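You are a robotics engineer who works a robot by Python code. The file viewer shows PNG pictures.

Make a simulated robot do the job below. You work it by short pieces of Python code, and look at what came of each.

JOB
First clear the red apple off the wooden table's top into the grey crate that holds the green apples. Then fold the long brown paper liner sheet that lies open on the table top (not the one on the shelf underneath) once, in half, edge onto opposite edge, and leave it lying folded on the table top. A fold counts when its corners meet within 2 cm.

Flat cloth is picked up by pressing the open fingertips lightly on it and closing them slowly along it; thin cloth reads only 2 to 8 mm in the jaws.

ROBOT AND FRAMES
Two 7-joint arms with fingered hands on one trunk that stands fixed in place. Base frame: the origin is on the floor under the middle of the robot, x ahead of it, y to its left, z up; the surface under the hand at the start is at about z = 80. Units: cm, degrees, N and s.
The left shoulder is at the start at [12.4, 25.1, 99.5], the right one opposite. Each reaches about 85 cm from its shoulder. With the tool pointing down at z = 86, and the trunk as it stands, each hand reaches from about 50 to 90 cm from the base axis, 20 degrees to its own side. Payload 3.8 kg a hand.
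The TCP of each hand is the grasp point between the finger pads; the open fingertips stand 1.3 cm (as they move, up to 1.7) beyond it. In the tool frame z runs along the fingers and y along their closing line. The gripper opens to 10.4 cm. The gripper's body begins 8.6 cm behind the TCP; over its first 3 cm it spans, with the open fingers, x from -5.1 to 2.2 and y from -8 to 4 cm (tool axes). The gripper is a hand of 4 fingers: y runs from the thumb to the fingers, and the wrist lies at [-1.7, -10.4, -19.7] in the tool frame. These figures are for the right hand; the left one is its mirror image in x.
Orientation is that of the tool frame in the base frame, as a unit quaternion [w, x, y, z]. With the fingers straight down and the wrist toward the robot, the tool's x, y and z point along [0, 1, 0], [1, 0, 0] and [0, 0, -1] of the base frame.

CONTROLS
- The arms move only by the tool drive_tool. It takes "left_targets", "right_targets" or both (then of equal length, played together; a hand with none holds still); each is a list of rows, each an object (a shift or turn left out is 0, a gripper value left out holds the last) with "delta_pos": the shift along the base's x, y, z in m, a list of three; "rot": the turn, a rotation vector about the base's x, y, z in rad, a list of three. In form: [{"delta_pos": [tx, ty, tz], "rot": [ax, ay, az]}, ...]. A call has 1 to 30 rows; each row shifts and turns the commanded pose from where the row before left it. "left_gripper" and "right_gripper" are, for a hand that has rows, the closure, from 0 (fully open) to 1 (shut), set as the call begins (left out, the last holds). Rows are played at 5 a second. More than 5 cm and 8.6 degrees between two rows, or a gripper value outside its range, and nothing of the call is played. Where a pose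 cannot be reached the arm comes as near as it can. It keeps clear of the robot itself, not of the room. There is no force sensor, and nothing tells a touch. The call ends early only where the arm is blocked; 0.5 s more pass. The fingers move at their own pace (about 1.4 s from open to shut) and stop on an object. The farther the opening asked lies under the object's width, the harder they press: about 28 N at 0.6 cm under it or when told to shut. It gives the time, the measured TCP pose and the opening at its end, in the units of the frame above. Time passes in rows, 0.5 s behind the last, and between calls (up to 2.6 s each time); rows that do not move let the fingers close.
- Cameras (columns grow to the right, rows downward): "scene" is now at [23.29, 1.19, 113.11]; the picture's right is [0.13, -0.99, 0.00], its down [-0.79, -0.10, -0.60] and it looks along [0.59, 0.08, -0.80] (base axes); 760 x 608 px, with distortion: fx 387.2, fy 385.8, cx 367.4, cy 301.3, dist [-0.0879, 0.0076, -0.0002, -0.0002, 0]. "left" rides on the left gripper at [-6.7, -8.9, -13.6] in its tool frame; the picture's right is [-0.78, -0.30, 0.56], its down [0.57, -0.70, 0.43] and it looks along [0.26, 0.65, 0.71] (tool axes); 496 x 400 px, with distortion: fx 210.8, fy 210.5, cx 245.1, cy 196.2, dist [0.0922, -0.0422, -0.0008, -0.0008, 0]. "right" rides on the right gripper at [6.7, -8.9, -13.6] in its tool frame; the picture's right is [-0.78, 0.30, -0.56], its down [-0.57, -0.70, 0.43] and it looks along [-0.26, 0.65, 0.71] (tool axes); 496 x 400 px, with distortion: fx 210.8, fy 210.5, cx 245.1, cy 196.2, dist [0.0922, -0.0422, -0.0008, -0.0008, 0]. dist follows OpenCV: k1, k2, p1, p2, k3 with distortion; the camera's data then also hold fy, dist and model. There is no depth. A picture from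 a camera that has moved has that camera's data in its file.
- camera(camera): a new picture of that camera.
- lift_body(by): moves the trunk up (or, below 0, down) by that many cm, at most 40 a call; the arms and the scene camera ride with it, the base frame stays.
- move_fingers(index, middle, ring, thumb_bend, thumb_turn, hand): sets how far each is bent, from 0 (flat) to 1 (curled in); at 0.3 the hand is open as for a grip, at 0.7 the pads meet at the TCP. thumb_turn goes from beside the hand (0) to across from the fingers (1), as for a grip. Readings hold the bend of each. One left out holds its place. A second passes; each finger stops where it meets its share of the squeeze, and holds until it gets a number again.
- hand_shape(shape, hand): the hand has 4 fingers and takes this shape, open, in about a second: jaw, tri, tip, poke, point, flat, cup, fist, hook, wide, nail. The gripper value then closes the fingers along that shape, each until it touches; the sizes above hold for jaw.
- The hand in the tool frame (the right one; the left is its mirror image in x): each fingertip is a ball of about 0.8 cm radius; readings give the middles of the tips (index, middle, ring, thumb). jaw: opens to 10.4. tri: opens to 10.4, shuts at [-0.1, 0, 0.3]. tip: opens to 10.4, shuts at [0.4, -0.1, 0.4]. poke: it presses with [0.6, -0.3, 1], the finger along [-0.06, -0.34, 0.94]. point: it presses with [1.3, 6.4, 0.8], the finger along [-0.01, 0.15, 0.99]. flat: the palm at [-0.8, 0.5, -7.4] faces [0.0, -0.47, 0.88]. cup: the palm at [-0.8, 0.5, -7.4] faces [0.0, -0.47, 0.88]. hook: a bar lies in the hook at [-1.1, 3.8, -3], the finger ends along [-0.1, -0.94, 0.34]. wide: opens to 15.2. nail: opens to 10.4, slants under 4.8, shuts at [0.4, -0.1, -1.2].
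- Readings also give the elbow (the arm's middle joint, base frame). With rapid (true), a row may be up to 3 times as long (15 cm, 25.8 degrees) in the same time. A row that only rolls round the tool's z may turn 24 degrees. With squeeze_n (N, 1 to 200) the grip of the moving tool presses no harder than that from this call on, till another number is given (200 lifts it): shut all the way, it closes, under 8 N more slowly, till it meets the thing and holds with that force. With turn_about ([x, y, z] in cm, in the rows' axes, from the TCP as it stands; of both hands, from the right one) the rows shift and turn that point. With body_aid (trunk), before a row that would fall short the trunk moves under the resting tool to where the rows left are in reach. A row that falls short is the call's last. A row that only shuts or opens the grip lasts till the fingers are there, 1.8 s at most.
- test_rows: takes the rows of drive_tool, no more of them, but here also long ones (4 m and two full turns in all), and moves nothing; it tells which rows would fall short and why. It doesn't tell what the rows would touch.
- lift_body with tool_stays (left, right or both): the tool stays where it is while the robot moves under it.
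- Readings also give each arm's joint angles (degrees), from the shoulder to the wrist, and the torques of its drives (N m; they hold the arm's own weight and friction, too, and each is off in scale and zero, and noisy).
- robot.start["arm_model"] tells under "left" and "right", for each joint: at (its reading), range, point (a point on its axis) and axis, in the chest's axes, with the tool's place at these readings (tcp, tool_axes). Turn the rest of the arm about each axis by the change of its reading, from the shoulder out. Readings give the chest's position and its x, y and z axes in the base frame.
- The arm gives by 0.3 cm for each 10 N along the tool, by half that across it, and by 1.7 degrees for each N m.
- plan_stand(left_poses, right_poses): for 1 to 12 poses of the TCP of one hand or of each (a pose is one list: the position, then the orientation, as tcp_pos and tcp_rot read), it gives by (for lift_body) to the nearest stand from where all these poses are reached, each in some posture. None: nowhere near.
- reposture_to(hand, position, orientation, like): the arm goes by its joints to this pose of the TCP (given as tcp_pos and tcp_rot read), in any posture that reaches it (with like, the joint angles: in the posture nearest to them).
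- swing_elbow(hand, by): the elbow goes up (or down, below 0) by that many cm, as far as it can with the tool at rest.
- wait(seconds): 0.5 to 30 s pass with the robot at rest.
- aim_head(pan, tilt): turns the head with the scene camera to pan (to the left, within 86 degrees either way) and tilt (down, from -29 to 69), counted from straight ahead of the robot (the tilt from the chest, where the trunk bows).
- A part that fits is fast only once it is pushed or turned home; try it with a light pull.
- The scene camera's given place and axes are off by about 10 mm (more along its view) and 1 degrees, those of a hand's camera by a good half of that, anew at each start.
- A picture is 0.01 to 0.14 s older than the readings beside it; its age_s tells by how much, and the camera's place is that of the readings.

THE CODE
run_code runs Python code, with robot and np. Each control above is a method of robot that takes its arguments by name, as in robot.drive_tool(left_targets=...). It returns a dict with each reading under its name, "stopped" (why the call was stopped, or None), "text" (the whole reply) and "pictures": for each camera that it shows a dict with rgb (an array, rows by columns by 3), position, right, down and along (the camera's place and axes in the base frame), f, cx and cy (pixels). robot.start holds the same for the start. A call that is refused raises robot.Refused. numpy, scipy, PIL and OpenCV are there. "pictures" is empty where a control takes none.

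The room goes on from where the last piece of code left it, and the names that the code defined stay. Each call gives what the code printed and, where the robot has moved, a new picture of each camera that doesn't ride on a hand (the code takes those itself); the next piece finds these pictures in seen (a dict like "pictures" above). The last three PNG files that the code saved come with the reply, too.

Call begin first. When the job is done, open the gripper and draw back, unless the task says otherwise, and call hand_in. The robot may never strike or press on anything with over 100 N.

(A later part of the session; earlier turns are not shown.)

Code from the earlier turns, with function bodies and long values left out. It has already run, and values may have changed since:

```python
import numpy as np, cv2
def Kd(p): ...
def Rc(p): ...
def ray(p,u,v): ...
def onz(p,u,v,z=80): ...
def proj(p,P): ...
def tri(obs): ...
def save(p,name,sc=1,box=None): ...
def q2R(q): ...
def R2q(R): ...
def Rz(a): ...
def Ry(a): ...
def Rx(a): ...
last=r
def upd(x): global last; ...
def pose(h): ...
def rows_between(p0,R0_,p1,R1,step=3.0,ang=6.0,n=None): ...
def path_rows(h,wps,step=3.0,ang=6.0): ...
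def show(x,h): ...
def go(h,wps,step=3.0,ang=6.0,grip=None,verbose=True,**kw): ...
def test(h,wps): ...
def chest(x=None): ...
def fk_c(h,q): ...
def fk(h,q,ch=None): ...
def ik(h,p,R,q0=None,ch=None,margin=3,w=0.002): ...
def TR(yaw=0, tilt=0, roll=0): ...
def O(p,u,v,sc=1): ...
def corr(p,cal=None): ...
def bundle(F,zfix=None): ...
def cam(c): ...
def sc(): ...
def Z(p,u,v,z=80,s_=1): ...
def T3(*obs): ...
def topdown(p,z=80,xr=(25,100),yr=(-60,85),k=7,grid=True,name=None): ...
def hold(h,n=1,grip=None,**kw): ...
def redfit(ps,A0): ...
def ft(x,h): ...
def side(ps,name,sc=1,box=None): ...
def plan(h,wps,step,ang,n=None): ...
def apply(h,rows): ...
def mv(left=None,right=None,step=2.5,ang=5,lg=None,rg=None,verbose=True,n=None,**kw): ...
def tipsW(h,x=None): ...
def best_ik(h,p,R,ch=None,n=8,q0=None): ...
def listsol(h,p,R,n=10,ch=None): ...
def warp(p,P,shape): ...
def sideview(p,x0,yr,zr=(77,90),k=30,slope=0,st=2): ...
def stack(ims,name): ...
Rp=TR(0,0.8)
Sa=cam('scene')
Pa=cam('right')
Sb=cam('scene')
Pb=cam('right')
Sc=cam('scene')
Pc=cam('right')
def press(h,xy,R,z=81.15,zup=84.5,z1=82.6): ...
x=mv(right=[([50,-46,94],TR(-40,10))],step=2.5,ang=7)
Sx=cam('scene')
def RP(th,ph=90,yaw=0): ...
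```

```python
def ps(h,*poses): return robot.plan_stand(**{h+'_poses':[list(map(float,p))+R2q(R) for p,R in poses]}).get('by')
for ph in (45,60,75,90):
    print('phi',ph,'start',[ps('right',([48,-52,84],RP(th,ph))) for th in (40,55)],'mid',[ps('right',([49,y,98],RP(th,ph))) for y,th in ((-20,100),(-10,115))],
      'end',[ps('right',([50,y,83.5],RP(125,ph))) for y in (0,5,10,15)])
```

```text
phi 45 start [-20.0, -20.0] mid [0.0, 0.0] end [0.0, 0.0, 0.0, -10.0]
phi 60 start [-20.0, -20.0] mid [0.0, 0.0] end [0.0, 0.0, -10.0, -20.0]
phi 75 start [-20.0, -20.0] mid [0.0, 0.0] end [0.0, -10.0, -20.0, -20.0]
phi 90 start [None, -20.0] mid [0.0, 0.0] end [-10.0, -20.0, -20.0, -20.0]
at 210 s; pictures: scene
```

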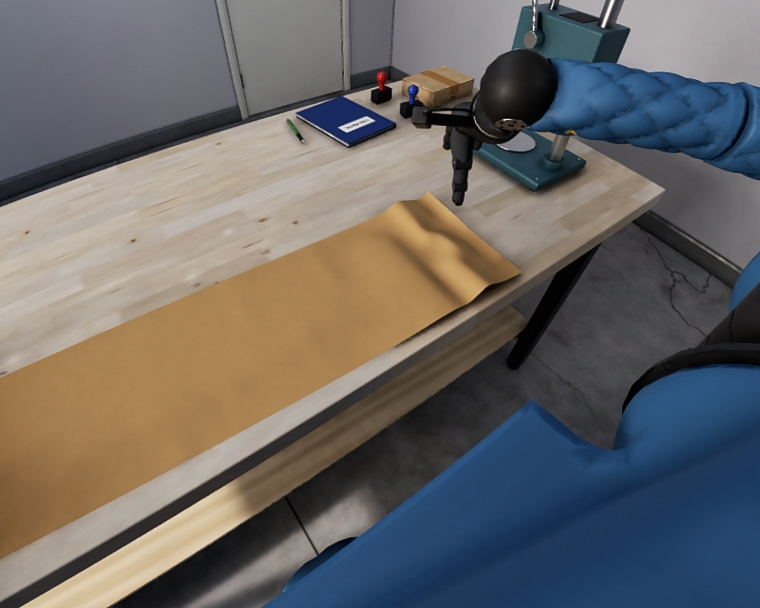

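```python
x=mv(left=[([58,26,96],TR(10,20))],right=[([54,-46,96],TR(-10,20))],step=2.5,ang=7)
x=upd(robot.lift_body(by=-16,tool_stays='both')); print(x['text'])
CMD={h:pose(h) for h in ('left','right')}
```

```text
left t 213.7 pos [57.96 25.95 96.04] err [-0.04 -0.05  0.04] [ 0.35 -0.08  0.19] gap 5.84 q [109.6, 57.6, -105.3, 126.1, 33.1, -75.4, 90.3] el [27.07, 50.95, 115.09]
right t 213.7 pos [ 53.91 -46.    95.95] err [-0.09  0.   -0.05] [0.21 0.44 0.14] gap 9.69 q [92.9, 91.0, -86.6, 121.6, -137.0, 49.1, -120.8] el [9.73, -57.32, 112.03]
t: 217.4
left_tcp_pos: [58.1, 25.93, 96.17]
left_tcp_rot: [0.11, 0.632, 0.755, 0.136]
left_finger_gap: 5.84
left_shape: jaw
left_bend: [0.48, 0.48, 0.48, 0.46, 1.0]
left_fingertips: [[-1.01, 3.65, 0.43], [1.12, 3.63, 0.42], [3.37, 3.65, -0.01], [-0.03, -3.79, 0.31]]
left_joint angles: [137.6, 60.9, -89.1, 131.4, 61.3, -90.0, 78.0]
left_joint torques: [9.16, -3.17, 6.36, -3.21, -0.82, 0.31, 0.07]
left_elbow: [29.96, 51.86, 104.68]
right_tcp_pos: [53.92, -45.95, 95.93]
right_tcp_rot: [0.129, 0.755, 0.633, 0.11]
right_finger_gap: 9.69
right_shape: jaw
right_bend: [0.31, 0.3, 0.3, 0.35, 0.98]
right_fingertips: [[1.2, 5.8, 0.29], [-1.05, 5.95, 0.4], [-3.41, 5.88, 0.06], [0.0, -6.08, 0.1]]
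right_joint angles: [113.4, 94.9, -62.6, 125.2, -108.5, 72.8, -138.5]
right_joint torques: [4.81, -1.03, 4.62, -1.28, -0.87, -1.08, 0.13]
right_elbow: [13.77, -57.44, 97.36]
trunk travel left (down, up): [-11.3, 64.3]
chest position: [12.63, -0.09, 96.38]
chest axes: [[0.9454, 0.0002, -0.3258], [0.0, 1.0, 0.0005], [0.3258, -0.0005, 0.9454]]
head pan, tilt: [-35.1, 50.1]
at 218 s; pictures: scene
```

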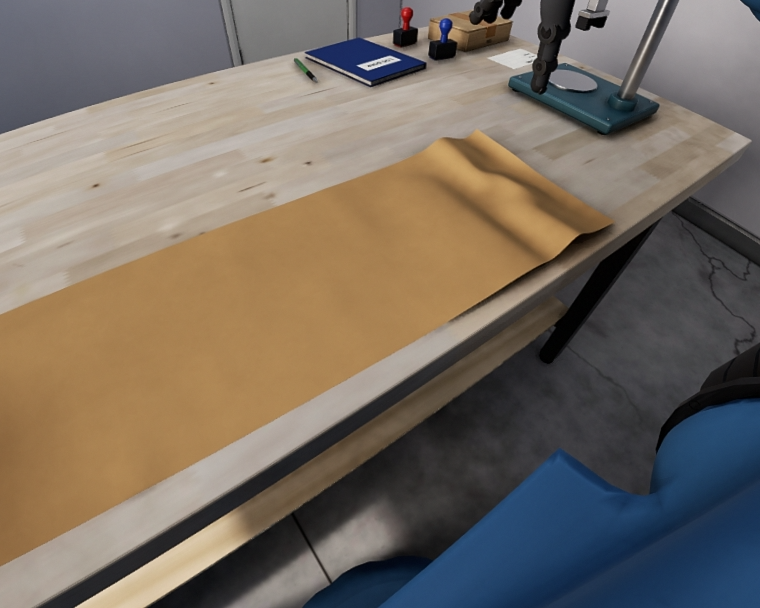

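```python
def carry(ph):
    return [([48,-56,84],RP(52,ph)),([48,-49,83],RP(52,ph)),([48,-45,89],RP(70,ph)),([48.5,-32,95],RP(95,ph)),([49,-18,96],RP(110,ph)),([49.5,-4,92],RP(120,ph)),([50,6,87],RP(125,ph)),([50,13,83],RP(130,ph))]
def trace(h,q,wps,verbose=True):
    ok=True; out=[]
    for i,(p,R) in enumerate(wps):
        q,e,a=ik(h,np.array(p,float),R,q,w=0.003)
        pts=fk(h,q)[2]; out.append((np.round(q),np.round(pts[3]),np.round(pts[5]),round(e,1),round(a,1)))
        ok&=e<0.4 and a<1.5
    if verbose:
        for o in out: print('     ',*o)
    return ok,out
for ph in (50,65):
    w=carry(ph); print('phi',ph)
    sols=best_ik('right',w[0][0],w[0][1],n=14)
    for q in sols:
        if q[0]<0: continue
        ok,out=trace('right',q,w,False)
        print(ok,out[0][:3],out[3][0],out[-1])
```

```text
phi 50
False (array([  32.,  103.,  -46.,   70., -161.,  -89., -145.]), array([ 15., -57., 102.]), array([ 37., -74.,  90.])) [  36.  144.  -21.  129. -161.  -35. -142.] (array([ -58.,  144.,   80.,  137., -137.,   43., -169.]), array([ 41., -42., 102.]), array([ 39., -12.,  97.]), np.float64(11.7), np.float64(45.6))
False (array([   9.,  111.,  -39.,   70., -147.,  -93., -155.]), array([ 18., -56., 105.]), array([ 37., -74.,  90.])) [  36.  144.  -21.  129. -161.  -35. -142.] (array([ -58.,  144.,   80.,  137., -137.,   43., -169.]), array([ 41., -42., 102.]), array([ 39., -12.,  97.]), np.float64(11.7), np.float64(45.6))
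True (array([  34.,   51.,   47.,   70.,  116., -112.,  -92.]), array([ 21., -52.,  78.]), array([ 37., -74.,  90.])) [  64.   56.    9.  129.  100. -102.  -50.] (array([ 108.,  -16.,  -79.,   91.,   58., -105.,  -16.]), array([ 44., -13.,  96.]), array([ 39.,  15., 102.]), np.float64(0.0), np.float64(0.0))
True (array([  34.,   51.,   47.,   70.,  116., -112.,  -92.]), array([ 21., -52.,  78.]), array([ 37., -74.,  90.])) [  64.   56.    9.  129.  100. -102.  -50.] (array([ 108.,  -16.,  -79.,   91.,   58., -105.,  -16.]), array([ 44., -13.,  96.]), array([ 39.,  15., 102.]), np.float64(0.0), np.float64(0.0))
True (array([ 167.,  106., -138.,   70.,  158.,  -89., -116.]), array([ 12., -57.,  89.]), array([ 37., -74.,  90.])) [ 166.   90. -113.  129.  116.  -68.  -61.] (array([ 150.,  -20., -111.,   91.,   99.,  -62.,   -8.]), array([ 37., -12., 115.]), array([ 39.,  15., 102.]), np.float64(0.0), np.float64(0.0))
False (array([  32.,  103.,  -46.,   70., -161.,  -89., -145.]), array([ 15., -57., 102.]), array([ 37., -74.,  90.])) [  36.  144.  -21.  129. -161.  -35. -142.] (array([ -58.,  144.,   80.,  137., -137.,   43., -169.]), array([ 41., -42., 102.]), array([ 39., -12.,  97.]), np.float64(11.7), np.float64(45.6))
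False (array([  6., 112., -39.,  70.,  36.,  94.,  24.]), array([ 19., -56., 106.]), array([ 37., -74.,  90.])) [ 37. 144. -16. 129.   6.  35.  54.] (array([ -63.,  144.,   88.,  133., -119.,   46.,  165.]), array([ 42., -42., 100.]), array([ 41., -12.,  99.]), np.float64(11.9), np.float64(41.7))
False (array([157.,  52., 133.,  70.,  64., 112.,   8.]), array([ 28., -52., 108.]), array([ 37., -74.,  90.])) [167. -20. 115. 126.  78. 102. -13.] (array([154., -20., 144., 141.,  93., 110., -55.]), array([ 37., -16., 116.]), array([ 39., -35.,  93.]), np.float64(29.4), np.float64(62.5))
False (array([  32.,  103.,  -46.,   70., -161.,  -89., -145.]), array([ 15., -57., 102.]), array([ 37., -74.,  90.])) [  36.  144.  -21.  129. -161.  -35. -142.] (array([ -58.,  144.,   80.,  137., -137.,   43., -169.]), array([ 41., -42., 102.]), array([ 39., -12.,  97.]), np.float64(11.7), np.float64(45.6))
False (array([157.,  52., 133.,  70.,  64., 112.,   8.]), array([ 28., -52., 108.]), array([ 37., -74.,  90.])) [167. -20. 115. 126.  78. 102. -13.] (array([154., -20., 144., 141.,  93., 110., -55.]), array([ 37., -16., 116.]), array([ 39., -35.,  93.]), np.float64(29.4), np.float64(62.5))
phi 65
False (array([ 42.,  87., -27.,  57., -13., 101.,  64.]), array([ 18., -57.,  94.]), array([ 41., -76.,  92.])) [ 28. 142.  -7. 119.  -4.  49.  74.] (array([ -63.,  144.,   90.,  129., -106.,   47.,  169.]), array([ 42., -42., 100.]), array([ 43., -12., 100.]), np.float64(12.4), np.float64(44.3))
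False (array([ 37.,  67.,  20.,  57., -47., 112.,  84.]), array([ 20., -55.,  86.]), array([ 41., -76.,  92.])) [ 10. 104.  36. 119. -50.  69. 118.] (array([ -63.,  144.,   90.,  129., -106.,   47.,  169.]), array([ 42., -42., 100.]), array([ 43., -12., 100.]), np.float64(12.4), np.float64(44.3))
True (array([103.,  89., -92.,  57.,  -9., 100.,  61.]), array([ 18., -57.,  95.]), array([ 41., -76.,  92.])) [125.  81. -71. 119. -60.  81. 126.] (array([ 143.,  -20., -108.,   78.,  -70.,   71.,  167.]), array([ 39., -12., 112.]), array([ 43.,  17., 104.]), np.float64(0.0), np.float64(0.0))
True (array([ 111.,   89., -101.,   57.,   -9.,  100.,   61.]), array([ 18., -57.,  95.]), array([ 41., -76.,  92.])) [132.  81. -79. 119. -59.  79. 126.] (array([ 143.,  -20., -108.,   78.,  -70.,   71.,  167.]), array([ 39., -12., 112.]), array([ 43.,  17., 104.]), np.float64(0.0), np.float64(0.0))
False (array([  37.,   67.,   20.,   57.,  133., -112.,  -96.]), array([ 20., -55.,  85.]), array([ 41., -76.,  92.])) [ 10. 104.  36. 119. 130. -69. -62.] (array([-63., 144.,  90., 129.,  73., -47., -10.]), array([ 42., -42., 100.]), array([ 43., -12., 100.]), np.float64(12.4), np.float64(44.3))
True (array([ 75.,  89., -62.,  57., -10., 100.,  62.]), array([ 18., -57.,  95.]), array([ 41., -76.,  92.])) [103.  78. -46. 119. -63.  85. 129.] (array([ 143.,  -20., -108.,   78.,  -70.,   71.,  167.]), array([ 39., -12., 112.]), array([ 43.,  17., 104.]), np.float64(0.0), np.float64(0.0))
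False (array([  37.,   67.,   20.,   57.,  133., -112.,  -96.]), array([ 20., -55.,  85.]), array([ 41., -76.,  92.])) [ 10. 104.  36. 119. 130. -69. -62.] (array([-63., 144.,  90., 129.,  73., -47., -10.]), array([ 42., -42., 100.]), array([ 43., -12., 100.]), np.float64(12.4), np.float64(44.3))
at 218 s; pictures: none, as the robot has not moved
```

```python
PH=58
x=mv(left=[([55,30,98],TR(10,20))],right=[([56,-30,106],TR(-10,20))],step=3,ang=7)
pt,Rt=np.array([52,-28,106.]),RP(95,PH)
qt,e,a=ik('right',pt,Rt,[135,80,-80,125,115,-75,-55]); print(qt,e,a,fk('right',qt)[2][[3,5]])
q0=np.array(last['right_joint angles'])
for t in np.linspace(0,1,11):
    p,R,pts=fk('right',q0+(qt-q0)*t); print(round(t,1),p,pts[3],pts[5])
```

```text
left t 222.1 pos [54.91 30.   97.89] err [-0.09  0.   -0.11] [-0.26  0.04 -0.16] gap 5.84 q [135.6, 70.3, -82.4, 134.7, 65.3, -89.9, 70.9] el [25.5, 54.4, 103.3]
right t 222.1 pos [ 55.97 -30.05 105.98] err [-0.03 -0.05 -0.02] [ 0.01 -0.02  0.12] gap 9.69 q [124.7, 59.6, -56.7, 122.1, -112.8, 104.3, -119.9] el [30.86, -51.46, 103.33]
[141.69  66.04 -77.43 105.85 120.04 -82.61 -50.92] 0.00029381187501379704 0.0014903481971595815 [[ 26.42 -53.36 105.74]
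 [ 43.01 -36.88 124.39]]
0.0 [ 55.46 -29.99 106.22] [ 30.88 -51.62 103.31] [ 38.78 -28.83 121.  ]
0.1 [ 52.16 -20.1  105.68] [ 30.46 -51.8  103.66] [ 39.32 -29.4  121.39]
0.2 [ 46.22 -12.27 109.84] [ 30.04 -51.98 103.98] [ 39.84 -30.02 121.77]
0.3 [ 41.36  -8.7  118.55] [ 29.6  -52.16 104.28] [ 40.33 -30.7  122.14]
0.4 [ 40.81 -10.05 128.9 ] [ 29.16 -52.33 104.56] [ 40.8  -31.43 122.51]
0.5 [ 45.48 -15.18 136.64] [ 28.71 -52.51 104.81] [ 41.24 -32.21 122.86]
0.6 [ 53.45 -21.63 138.32] [ 28.26 -52.68 105.04] [ 41.66 -33.05 123.2 ]
0.7 [ 60.88 -26.77 133.12] [ 27.81 -52.85 105.25] [ 42.04 -33.93 123.52]
0.8 [ 63.94 -29.08 123.27] [ 27.35 -53.02 105.44] [ 42.4  -34.87 123.83]
0.9 [ 60.7  -28.84 112.92] [ 26.89 -53.19 105.6 ] [ 42.72 -35.85 124.12]
1.0 [ 52. -28. 106.] [ 26.42 -53.36 105.74] [ 43.01 -36.88 124.39]
at 222 s; pictures: scene
```

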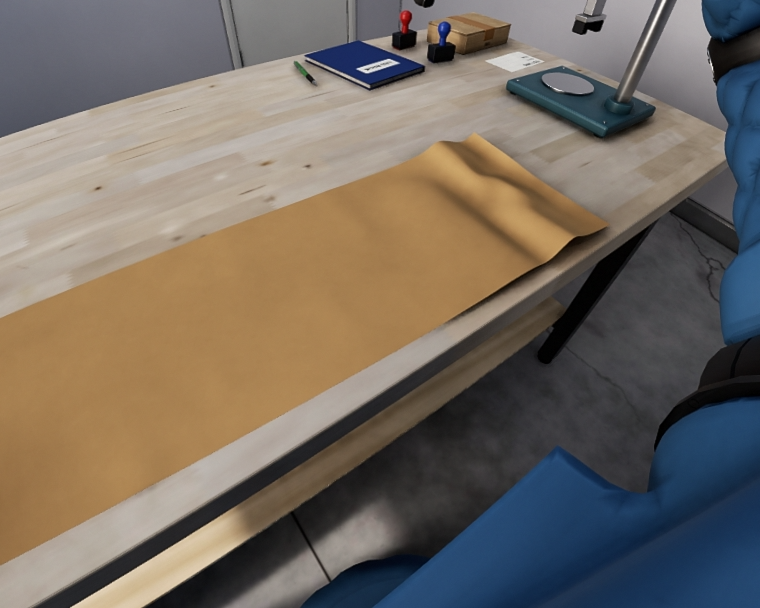

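```python
try:
    x=upd(robot.reposture_to(hand='right',position=list(map(float,pt)),orientation=R2q(Rt),like=list(map(float,qt)))); show(x,'right')
except robot.Refused as e: print('refused',e)
x=upd(robot.wait(seconds=0.5)); CMD={h:pose(h) for h in ('left','right')}
test('right',[([49,-50,95],RP(65,PH))]+carry(PH))
```

```text
right t 231.3 stopped None pos [52.02, -28.04, 106.07] rot [0.274, -0.012, 0.961, -0.041] gap 9.69 q [137.1, 66.0, -71.4, 106.6, 118.8, -84.4, -49.6] elbow [26.95, -53.41, 105.34]
every row is in reach
right fingertips at the last pose, as now bent (base frame): [[49.1, 16.9, 78.5], [51.1, 17.8, 79.3], [53.0, 18.8, 80.4], [50.0, 8.3, 86.8]]
at 233 s; pictures: scene
```

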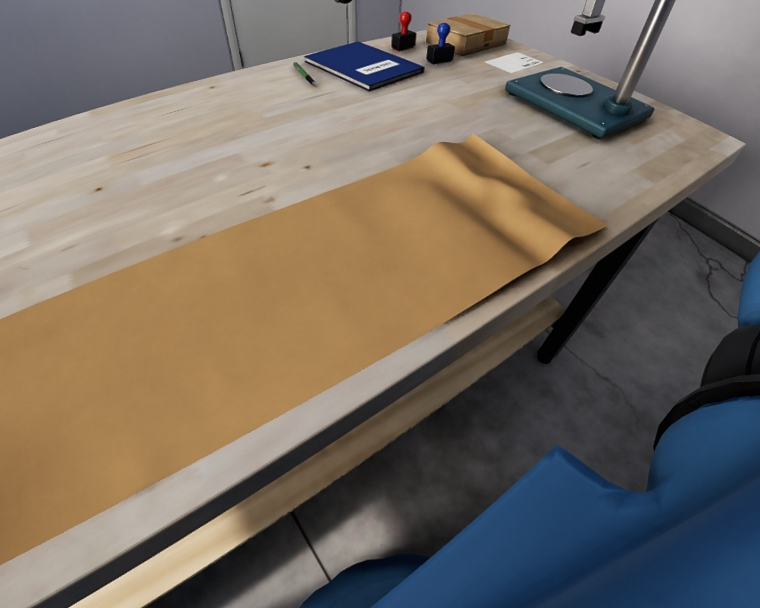

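```python
x=upd(robot.move_fingers(hand='right',thumb_bend=0.7,index=0.3,middle=0.3,ring=0.3)); ft(x,'right')
x=mv(right=[([49,-48,97],RP(68,PH)),([47,-55,90],RP(55,PH))],step=2.5,ang=6)
upd(robot.aim_head(pan=-55,tilt=35))
x=mv(right=[([47,-56,84],RP(52,PH))],step=1.5)
print(tipsW('right'))
Pr=cam('right'); save(Pr,'a',2.5)
```

```text
tips [[1.2, 5.8, 0.29], [-1.05, 5.95, 0.4], [-3.53, 5.91, 0.12], [0.65, -1.23, 0.35]] bend [0.31, 0.3, 0.3, 0.71, 0.98] gap 5.45
right t 239.1 pos [ 46.84 -55.1   89.86] err [-0.16 -0.1  -0.14] [ 0.04 -0.1  -0.16] gap 5.28 q [115.3, 98.1, -89.7, 71.1, 165.2, -92.5, -111.0] el [12.23, -57.27, 95.62]
right t 241.7 pos [ 47.01 -56.12  83.98] err [ 0.01 -0.12 -0.02] [-0.19  0.27 -0.12] gap 5.28 q [150.9, 98.6, -130.4, 65.7, 164.5, -94.9, -117.2] el [13.24, -57.37, 92.48]
[[ 46.17 -51.    86.84]
 [ 48.14 -51.55  87.79]
 [ 50.1  -52.54  88.99]
 [ 46.59 -56.51  82.8 ]]
at 242 s; pictures: scene, a.png
```

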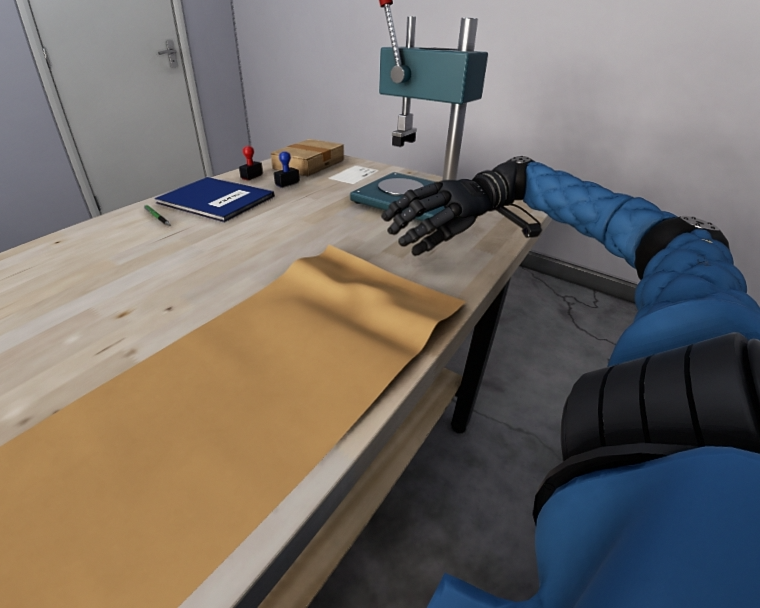

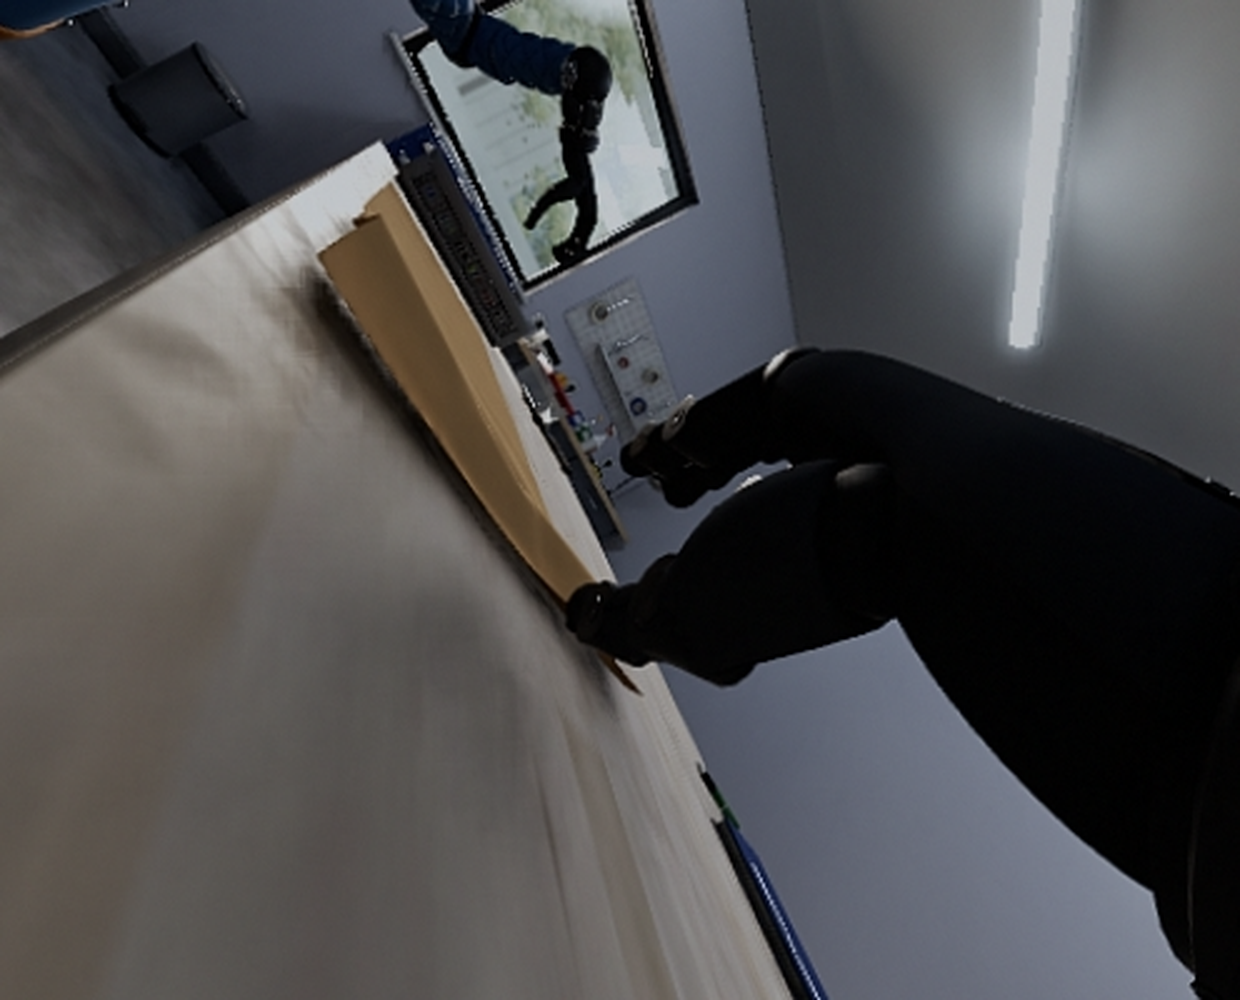

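```python
Sx=sc(); print(corr(Pr)['position'])
print('near',T3(O(Pr,318,256,2.5),O(Sx,465,302)))
print('far',T3(O(Pr,641,694,2.5),O(Sx,330,246)))
for uv in ((350,310),(400,385),(450,460),(500,530),(560,598)):
    print(uv,[onz(corr(Pr),uv[0]/2.5,uv[1]/2.5,z) for z in (80.3,80.8,81.3)])
def frontview(p,y0,xr,zr=(77,88),k=30,st=2):
    xs=xr[0]+np.arange(int((xr[1]-xr[0])*k))/k; zs=zr[1]-np.arange(int((zr[1]-zr[0])*k))/k
    Zz,X=np.meshgrid(zs,xs,indexing='ij'); P=np.c_[X.ravel(),np.full(X.size,y0),Zz.ravel()]
    im=warp(p,P,X.shape); ov=im.copy()
    for zv in range(int(np.ceil(zr[0]/st))*st,int(zr[1])+1,st):
        i=int(round((zr[1]-zv)*k)); cv2.line(ov,(0,i),(im.shape[1],i),(0,255,255),1)
        for o in (im,ov): cv2.putText(o,str(zv),(2,i-2),0,0.45,(255,0,255),1)
    for xv in range(int(np.ceil(xr[0]/st))*st,int(xr[1])+1,st):
        j=int(round((xv-xr[0])*k)); cv2.line(ov,(j,0),(j,im.shape[0]),(0,255,255),1)
        for o in (im,ov): cv2.putText(o,str(xv),(j+2,12),0,0.45,(255,0,255),1)
    return cv2.addWeighted(im,0.7,ov,0.3,0)
def gam(p,g=0.6):
    q=dict(p); q['rgb']=(255*(p['rgb']/255.)**g).astype('u1'); return q
stack([frontview(gam(Pr),-50.6,(30,66)),frontview(Sx,-50.6,(30,66))],'a')
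save(gam(Sx),'b',5,(280,180,520,350))
```

```text
[ 33.83 -68.29  84.55]
near (array([ 35.43, -50.43,  80.93]), array([0.04, 0.04]))
far (array([ 60.01, -51.37,  81.37]), array([0.11, 0.11]))
(350, 310) [array([ 37.39, -48.19,  80.3 ]), array([ 36.97, -50.56,  80.8 ]), array([ 36.55, -52.93,  81.3 ])]
(400, 385) [array([ 40.02, -48.96,  80.3 ]), array([ 39.29, -51.24,  80.8 ]), array([ 38.56, -53.51,  81.3 ])]
(450, 460) [array([ 43.05, -49.79,  80.3 ]), array([ 41.97, -51.97,  80.8 ]), array([ 40.88, -54.15,  81.3 ])]
(500, 530) [array([ 46.77, -50.14,  80.3 ]), array([ 45.24, -52.28,  80.8 ]), array([ 43.72, -54.42,  81.3 ])]
(560, 598) [array([ 53.63, -48.47,  80.3 ]), array([ 51.3, -50.8,  80.8]), array([ 48.97, -53.13,  81.3 ])]
at 242 s; pictures: a.png, b.png
```

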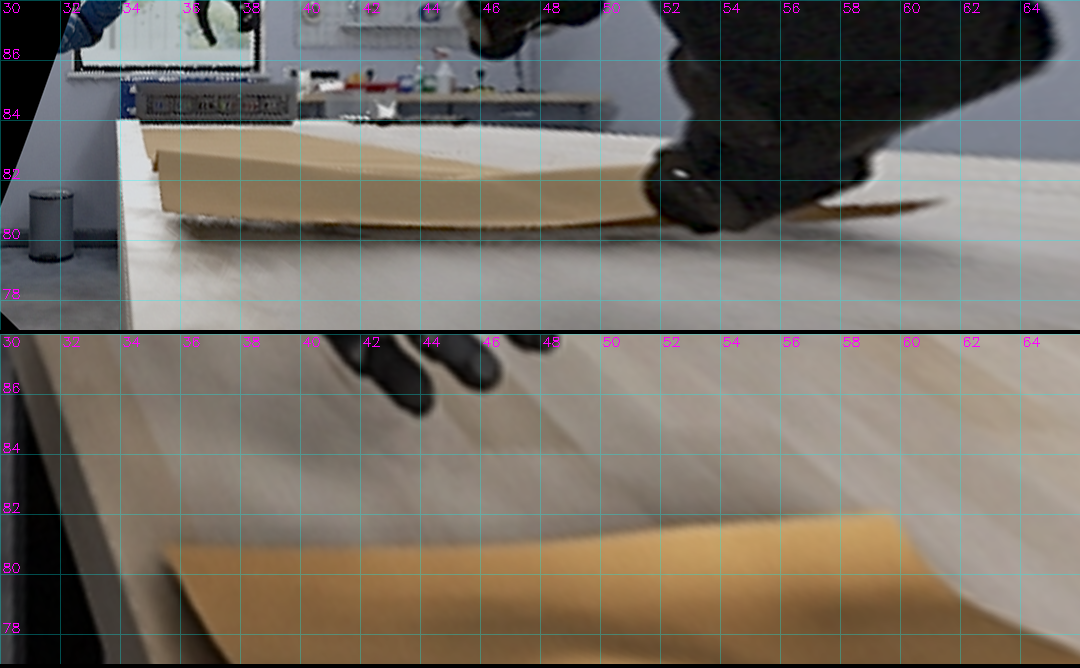

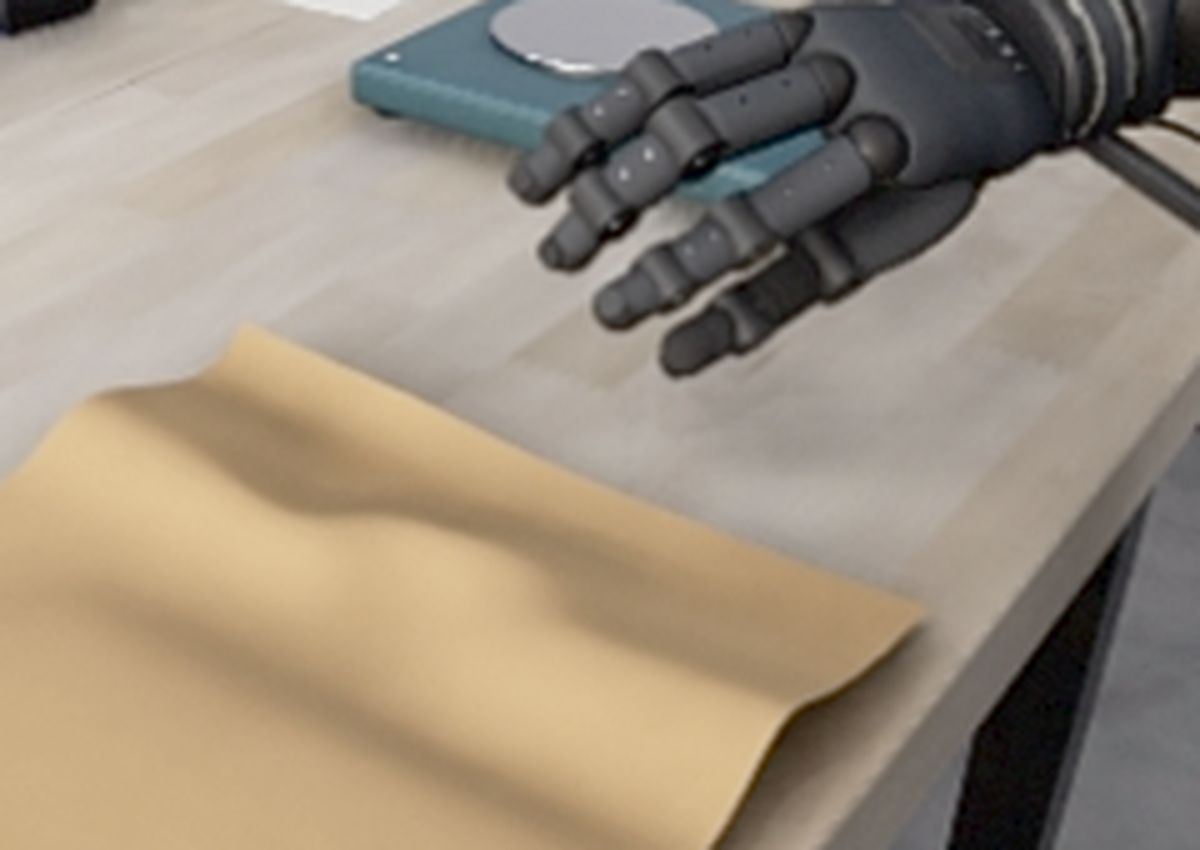

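```python
x=mv(right=[([45,-57,92],RP(55,PH))],step=2)
upd(robot.aim_head(pan=-20,tilt=48))
Rl=TR(-20,0.8)
test('left',[([50,-5,90],Rl),([50,-5,81],Rl),([47,-5,81],Rz(-3)@Rl)])
test('right',[([32,-56,88],RP(52,PH)),([32,-56,78.5],RP(52,PH)),([32,-47,78.5],RP(52,PH)),([32,-47,82.5],RP(52,PH)),([44,-47,82.5],RP(55,PH))])
x=mv(left=[([51,-5,92],Rl),([50,-5,82.3],Rl)],lg=0,step=2.5); ft(x,'left'); print(x['left_joint torques'])
for z in (81.6,81.35,81.2,81.05):
    x=mv(left=[([50,-5,z],Rl)],verbose=False,step=0.5)
    print(round(z,2),np.array(x['left_tcp_pos'])-CMD['left'][0],tipsW('left')[:,2],x['left_joint torques'])
```

```text
right t 243.9 pos [ 44.91 -56.8   91.93] err [-0.09  0.2  -0.07] [ 0.11  0.41 -0.23] gap 5.28 q [153.0, 99.7, -112.8, 67.4, 155.4, -100.1, -101.5] el [12.87, -57.37, 92.77]
every row is in reach
left fingertips at the last pose, as now bent (base frame): [[49.9, -7.2, 80.5], [50.7, -5.3, 80.5], [51.6, -3.2, 80.9], [43.5, -3.4, 80.5]]
every row is in reach
right fingertips at the last pose, as now bent (base frame): [[43.2, -41.9, 85.1], [45.2, -42.4, 86.1], [47.1, -43.3, 87.4], [43.7, -47.6, 81.3]]
left t 250.1 pos [50.11 -5.04 82.28] err [ 0.11 -0.04 -0.02] [ 0.1  -0.21  0.21] gap 10.09 q [121.5, 13.7, -89.7, 119.5, 64.1, -85.0, 88.6] el [45.05, 29.9, 102.92]
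   tips [[-1.21, 5.9, 0.26], [1.15, 6.04, 0.39], [3.53, 6.02, 0.07], [0.05, -5.99, 0.05]] bend [0.31, 0.3, 0.3, 0.3, 0.98] gap 10.09
[12.28, 1.23, 7.5, -1.93, -0.68, 0.16, -0.02]
81.6 [-0.05 -0.07 -0.04] [81.41 81.28 81.61 81.4 ] [12.32, 1.54, 7.12, -1.61, -0.64, 0.02, -0.04]
81.35 [ 0.12 -0.1  -0.08] [81.11 80.98 81.31 81.12] [12.86, 0.69, 7.72, -1.29, -0.69, -0.11, 0.1]
81.2 [-0.1  -0.07  0.01] [81.05 80.98 81.25 81.06] [12.47, 1.28, 6.83, -1.5, -0.53, 0.22, 0.04]
81.05 [-0.06 -0.05  0.18] [81.12 81.05 81.32 80.9 ] [11.39, 1.52, 5.76, -1.61, -0.19, -0.11, 0.08]
at 253 s; pictures: scene
```

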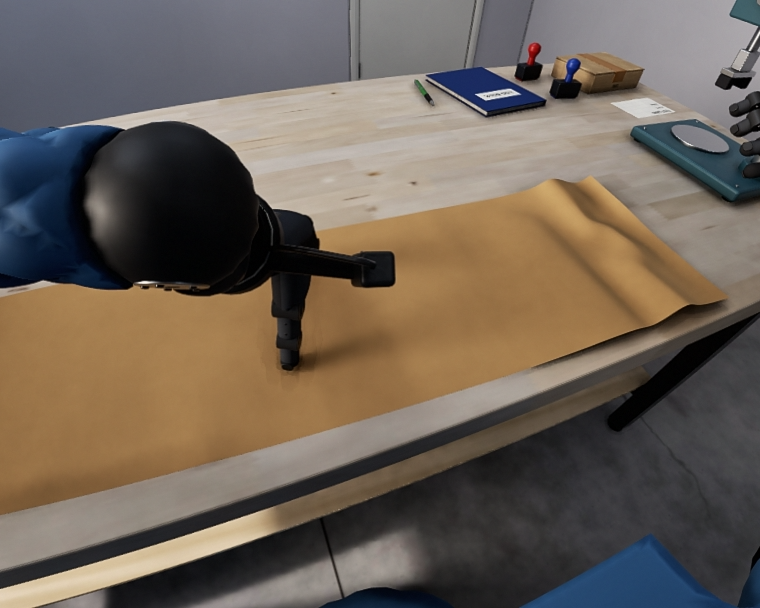

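```python
x=mv(left=[([47.2,-3,81.05],Rz(-4)@Rl)],step=0.4); print(x['left_joint torques'],tipsW('left')[:,2])
upd(robot.aim_head(pan=-50,tilt=45))
Sx=cam('scene'); topdown(Sx,80.1,(22,68),(-62,-5),18,name='a')
```

```text
left t 255.2 pos [47.35 -3.   81.06] err [ 0.15 -0.    0.01] [-0.1  -0.5   0.17] gap 9.38 q [120.7, 17.6, -90.6, 127.8, 62.3, -83.9, 89.5] el [44.83, 31.87, 102.41]
[11.09, 1.41, 5.9, -1.28, 0.12, -0.02, 0.02] [80.93 80.77 81.13 80.85]
at 258 s; pictures: scene, a.png
```

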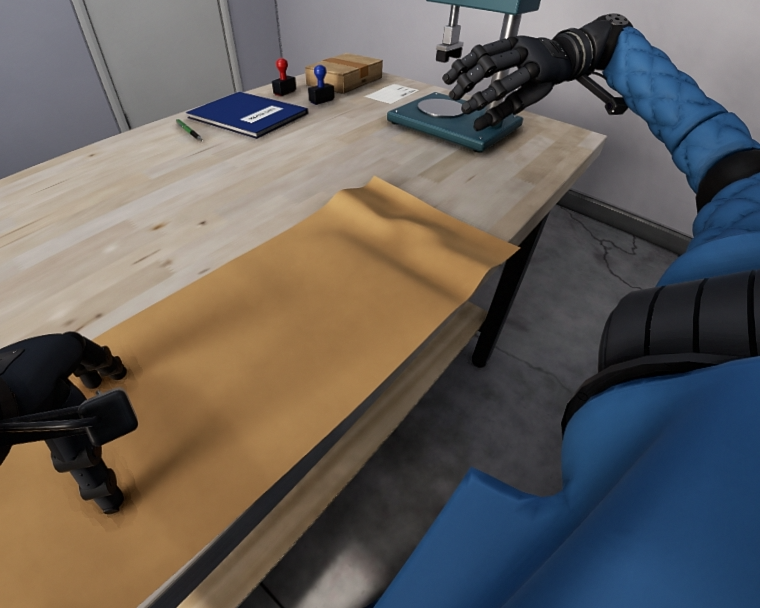

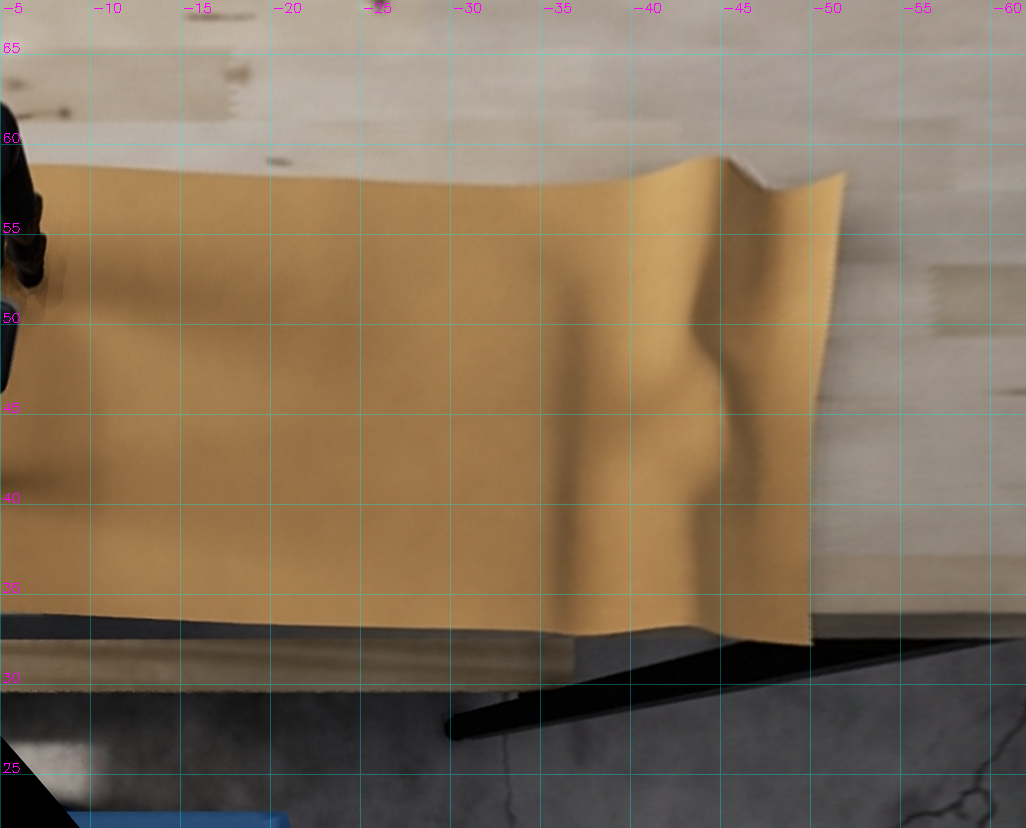

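```python
x=mv(left=[([47.2,-3,85],Rz(-4)@Rl)],step=1.2)
Rl=TR(-45,0.8)
test('left',[([45,-23,85],Rl),([45,-23,81],Rl),([42,-23,81],Rz(-5)@Rl)])
x=mv(left=[([45,-23,85],Rl),([45,-23,82],Rl)],step=2,lg=0); print(x['left_joint torques'])
x=mv(left=[([45,-23,81.12],Rl)],step=0.3); print(x['left_joint torques'],tipsW('left')[:,2])
x=mv(left=[([43,-23,81.12],Rz(-4)@Rl)],step=0.4); print(x['left_joint torques'],tipsW('left')[:,2])
x=mv(left=[([43,-23,85],Rz(-4)@Rl),([47,-8,88],TR(-25,5))],step=2)
Sx=cam('scene'); topdown(Sx,80.1,(22,68),(-62,-5),18,name='a')
```

```text
left t 261.2 pos [47.24 -2.98 84.98] err [ 0.04  0.02 -0.02] [ 0.06 -0.12  0.17] gap 9.35 q [125.6, 17.8, -86.3, 125.9, 69.9, -84.9, 87.0] el [44.07, 32.23, 105.09]
every row is in reach
left fingertips at the last pose, as now bent (base frame): [[44.8, -28.4, 80.7], [46.6, -26.9, 80.6], [48.5, -25.4, 80.9], [38.1, -18.5, 80.7]]
left t 264.9 pos [ 44.9  -23.18  81.99] err [-0.1  -0.18 -0.01] [ 0.06 -0.01  0.03] gap 9.35 q [122.1, -12.5, -89.7, 94.8, 67.2, -70.3, 69.5] el [43.97, 15.36, 103.0]
[11.59, 2.33, 7.89, -1.82, -0.47, 0.44, 0.09]
left t 266.4 pos [ 45.13 -23.11  81.01] err [ 0.13 -0.11 -0.11] [-0.26 -0.15  0.28] gap 9.35 q [121.4, -12.6, -90.5, 95.2, 66.0, -69.9, 70.3] el [44.14, 15.07, 102.2]
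[10.89, 2.73, 6.63, -1.29, -0.34, 0.32, 0.06] [80.86 80.79 81.05 80.83]
left t 268.3 pos [ 43.05 -23.01  81.09] err [ 0.05 -0.01 -0.03] [-0.1  -0.22  0.48] gap 9.39 q [122.0, -12.3, -90.5, 98.0, 66.5, -68.6, 69.6] el [44.25, 15.38, 102.73]
[11.0, 0.94, 6.38, -0.54, 0.18, 0.19, 0.11] [80.93 80.81 81.13 80.91]
left t 271.1 pos [47.08 -7.91 87.97] err [ 0.08  0.09 -0.03] [0.03 0.1  0.41] gap 9.39 q [129.5, 9.8, -85.3, 120.1, 69.5, -84.8, 89.1] el [44.12, 27.74, 107.45]
at 272 s; pictures: scene, a.png
```

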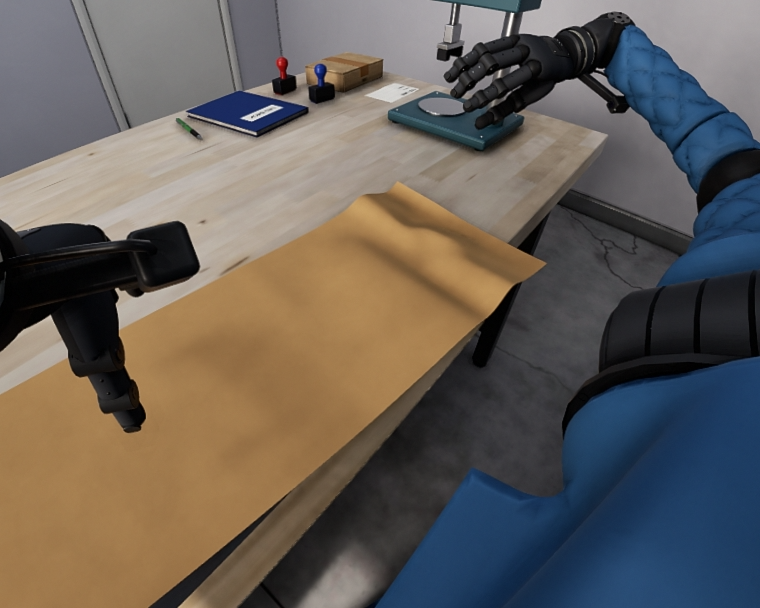

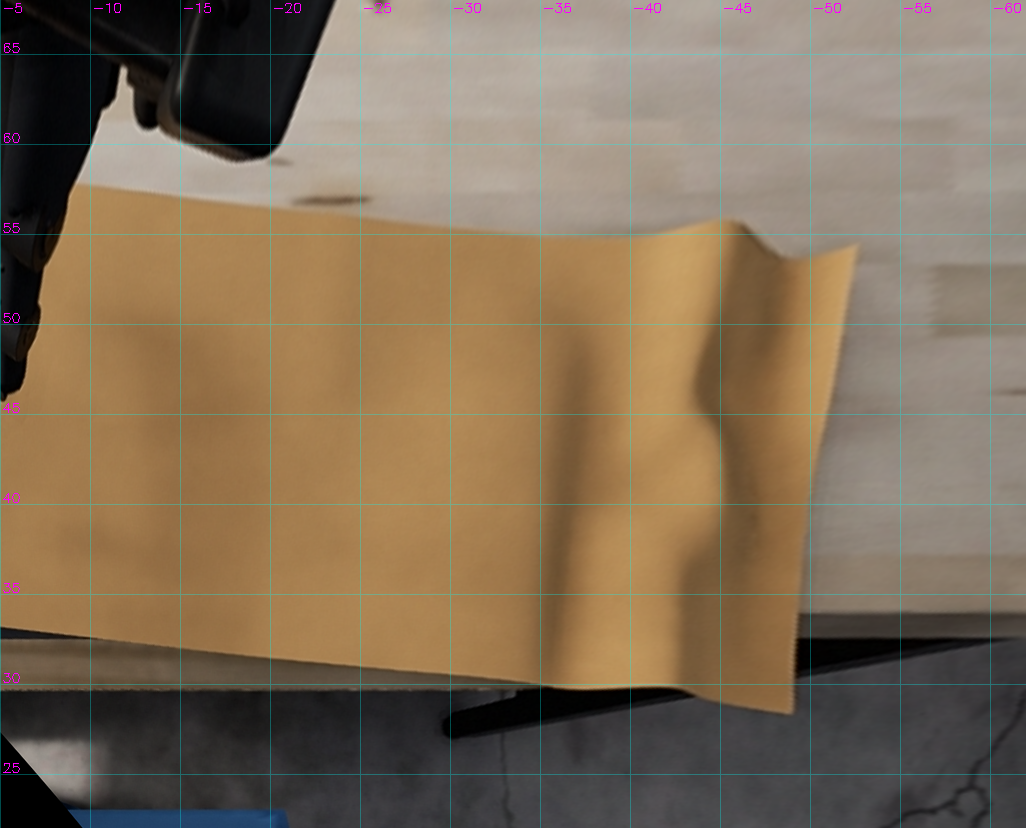

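```python
Rl=TR(-25,0.8)
x=mv(left=[([47,-4,82.2],Rl)],step=2,verbose=False)
x=mv(left=[([47,-4,81.15],Rl)],step=0.3); print(x['left_joint torques'],tipsW('left')[:,2])
x=upd(robot.move_fingers(hand='right',index=0.1,middle=0.1,ring=0.1)); ft(x,'right')
Rs=RP(54,PH,-6)
def thumb_to(p,R): return np.array(p,float)-R@np.array(last['right_fingertips'][3])
x=mv(right=[(thumb_to([31,-55,88],Rs),Rs),(thumb_to([31,-55,81],Rs),Rs)],step=2)
x=mv(right=[(thumb_to([30.8,-54,78.3],Rs),Rs)],step=1); print(tipsW('right'),x['right_joint torques'])
Pr=cam('right'); save(gam(Pr),'a',2); save(gam(cam('scene')),'b',3,(400,120,700,350))
```

```text
left t 276.9 pos [47.04 -4.07 81.21] err [ 0.04 -0.07  0.06] [ 0.03 -0.29  0.25] gap 9.39 q [122.9, 15.8, -92.0, 126.5, 63.6, -81.8, 90.1] el [44.73, 30.93, 103.73]
[11.37, 1.42, 6.16, -1.41, -0.54, 0.11, 0.04] [81.05 80.89 81.26 81.03]
   tips [[1.36, 7.6, -0.53], [-1.13, 9.08, -0.74], [-3.78, 8.54, -1.26], [0.72, -1.03, 0.37]] bend [0.17, 0.11, 0.1, 0.77, 0.98] gap 7.17
right t 281.7 pos [ 31.37 -54.5   82.08] err [-0.09  0.12 -0.09] [-0.01 -0.29 -0.1 ] gap 9.77 q [150.2, 131.3, -104.6, 91.0, 145.1, -102.1, -100.6] el [0.01, -51.41, 82.65]
right t 283.1 pos [ 31.01 -52.34  80.39] err [-0.04  0.16  0.01] [-0.09 -0.07 -0.07] gap 9.77 q [149.9, 135.4, -106.4, 96.4, 143.8, -99.7, -101.4] el [-1.39, -49.76, 81.54]
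[[ 29.8  -45.34  85.75]
 [ 32.29 -45.65  86.71]
 [ 34.06 -47.52  87.89]
 [ 30.77 -53.85  78.32]] [-2.31, -6.33, 4.12, 1.59, 1.55, 0.34, 0.19]
at 285 s; pictures: scene, a.png, b.png
```

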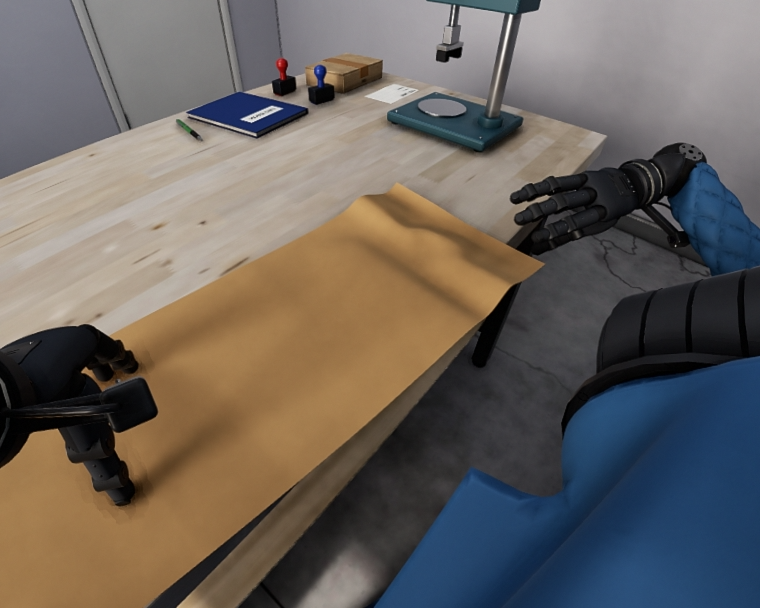

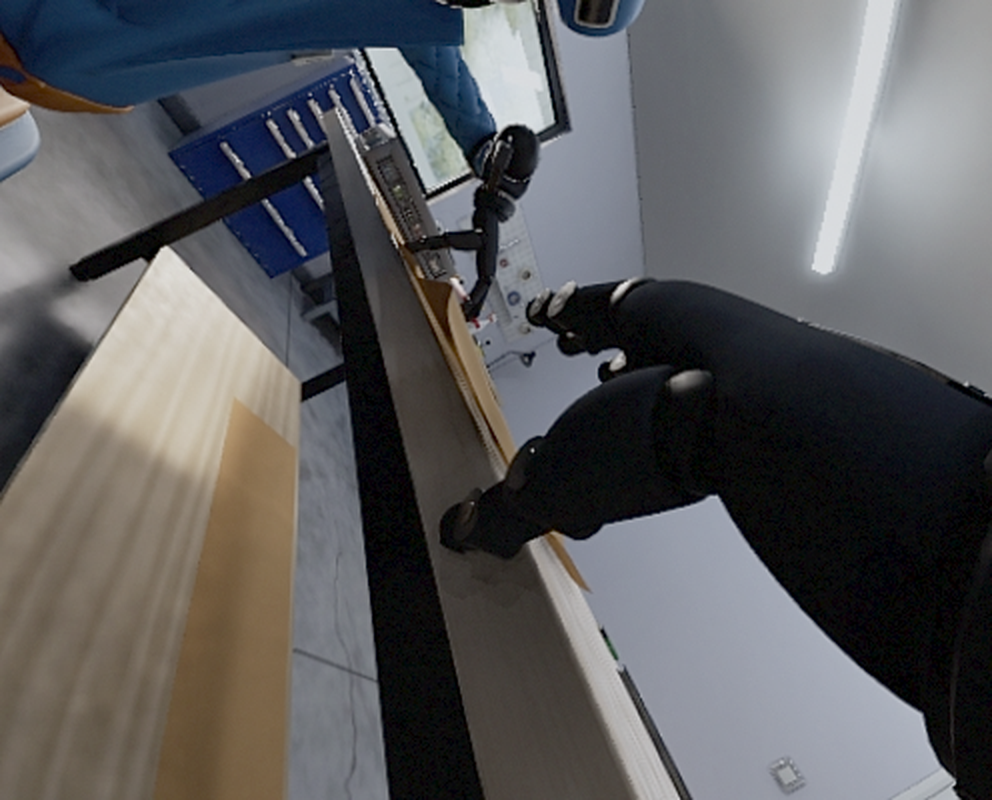

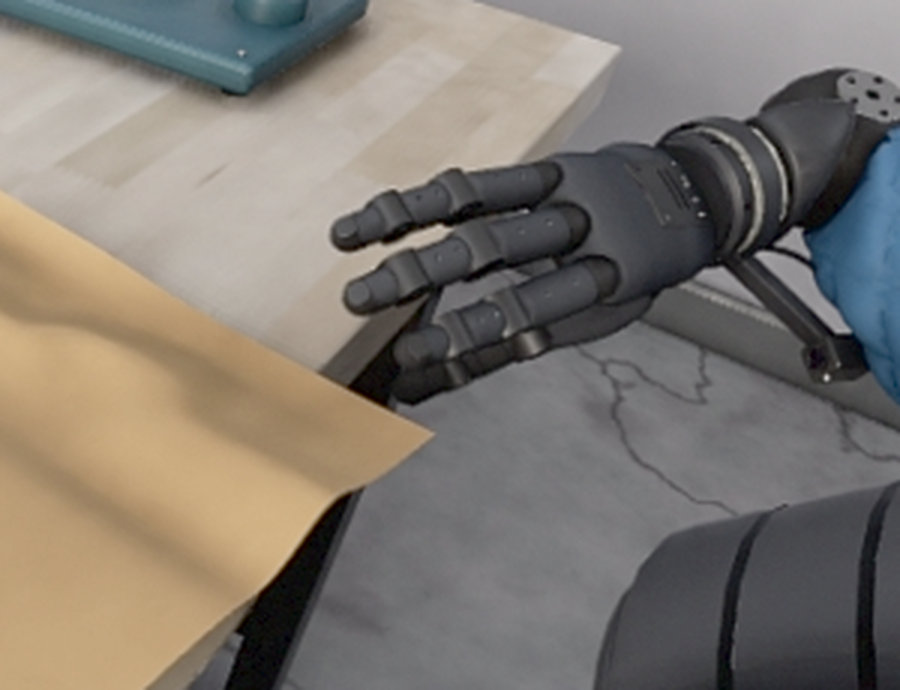

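```python
ft(last,'right')
x=upd(robot.move_fingers(hand='right',thumb_bend=0.72)); ft(x,'right')
x=upd(robot.wait(seconds=1)); ft(x,'right'); print(tipsW('right'))
x=mv(right=[(thumb_to([31.3,-44.8,78.3],Rs),Rs)],step=1); print(tipsW('right')); ft(x,'right')
Pa=cam('right'); Sa=cam('scene')
side([gam(Pa)],'a',2); side([gam(Sa)],'b',3,(380,120,680,350))
```

```text
tips [[1.47, 8.68, -1.31], [-1.09, 9.2, -0.66], [-3.78, 8.54, -1.26], [0.49, -2.45, 0.62]] bend [0.09, 0.1, 0.1, 0.35, 0.98] gap 9.77
   tips [[1.47, 8.68, -1.31], [-1.09, 9.2, -0.66], [-3.78, 8.54, -1.26], [0.47, -1.96, 0.57]] bend [0.09, 0.1, 0.1, 0.83, 0.98] gap 9.29
   tips [[1.47, 8.68, -1.31], [-1.09, 9.2, -0.66], [-3.78, 8.54, -1.26], [0.53, -2.17, 0.69]] bend [0.09, 0.1, 0.1, 0.8, 0.98] gap 9.49
[[ 29.8  -45.36  85.76]
 [ 32.29 -45.67  86.72]
 [ 34.06 -47.54  87.9 ]
 [ 30.8  -53.59  78.43]]
right t 292.6 pos [ 31.4  -43.54  80.34] err [-0.11  0.03  0.06] [-0.09 -0.07 -0.07] gap 9.5 q [147.7, 143.9, -108.1, 117.5, 142.3, -88.1, -96.0] el [-4.5, -46.42, 80.01]
[[ 30.19 -36.54  85.7 ]
 [ 32.68 -36.85  86.66]
 [ 34.45 -38.72  87.84]
 [ 31.19 -44.77  78.37]]
   tips [[1.47, 8.68, -1.31], [-1.09, 9.2, -0.66], [-3.78, 8.54, -1.26], [0.53, -2.17, 0.69]] bend [0.09, 0.1, 0.1, 0.8, 0.98] gap 9.5
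at 294 s; pictures: scene, a.png, b.png
```

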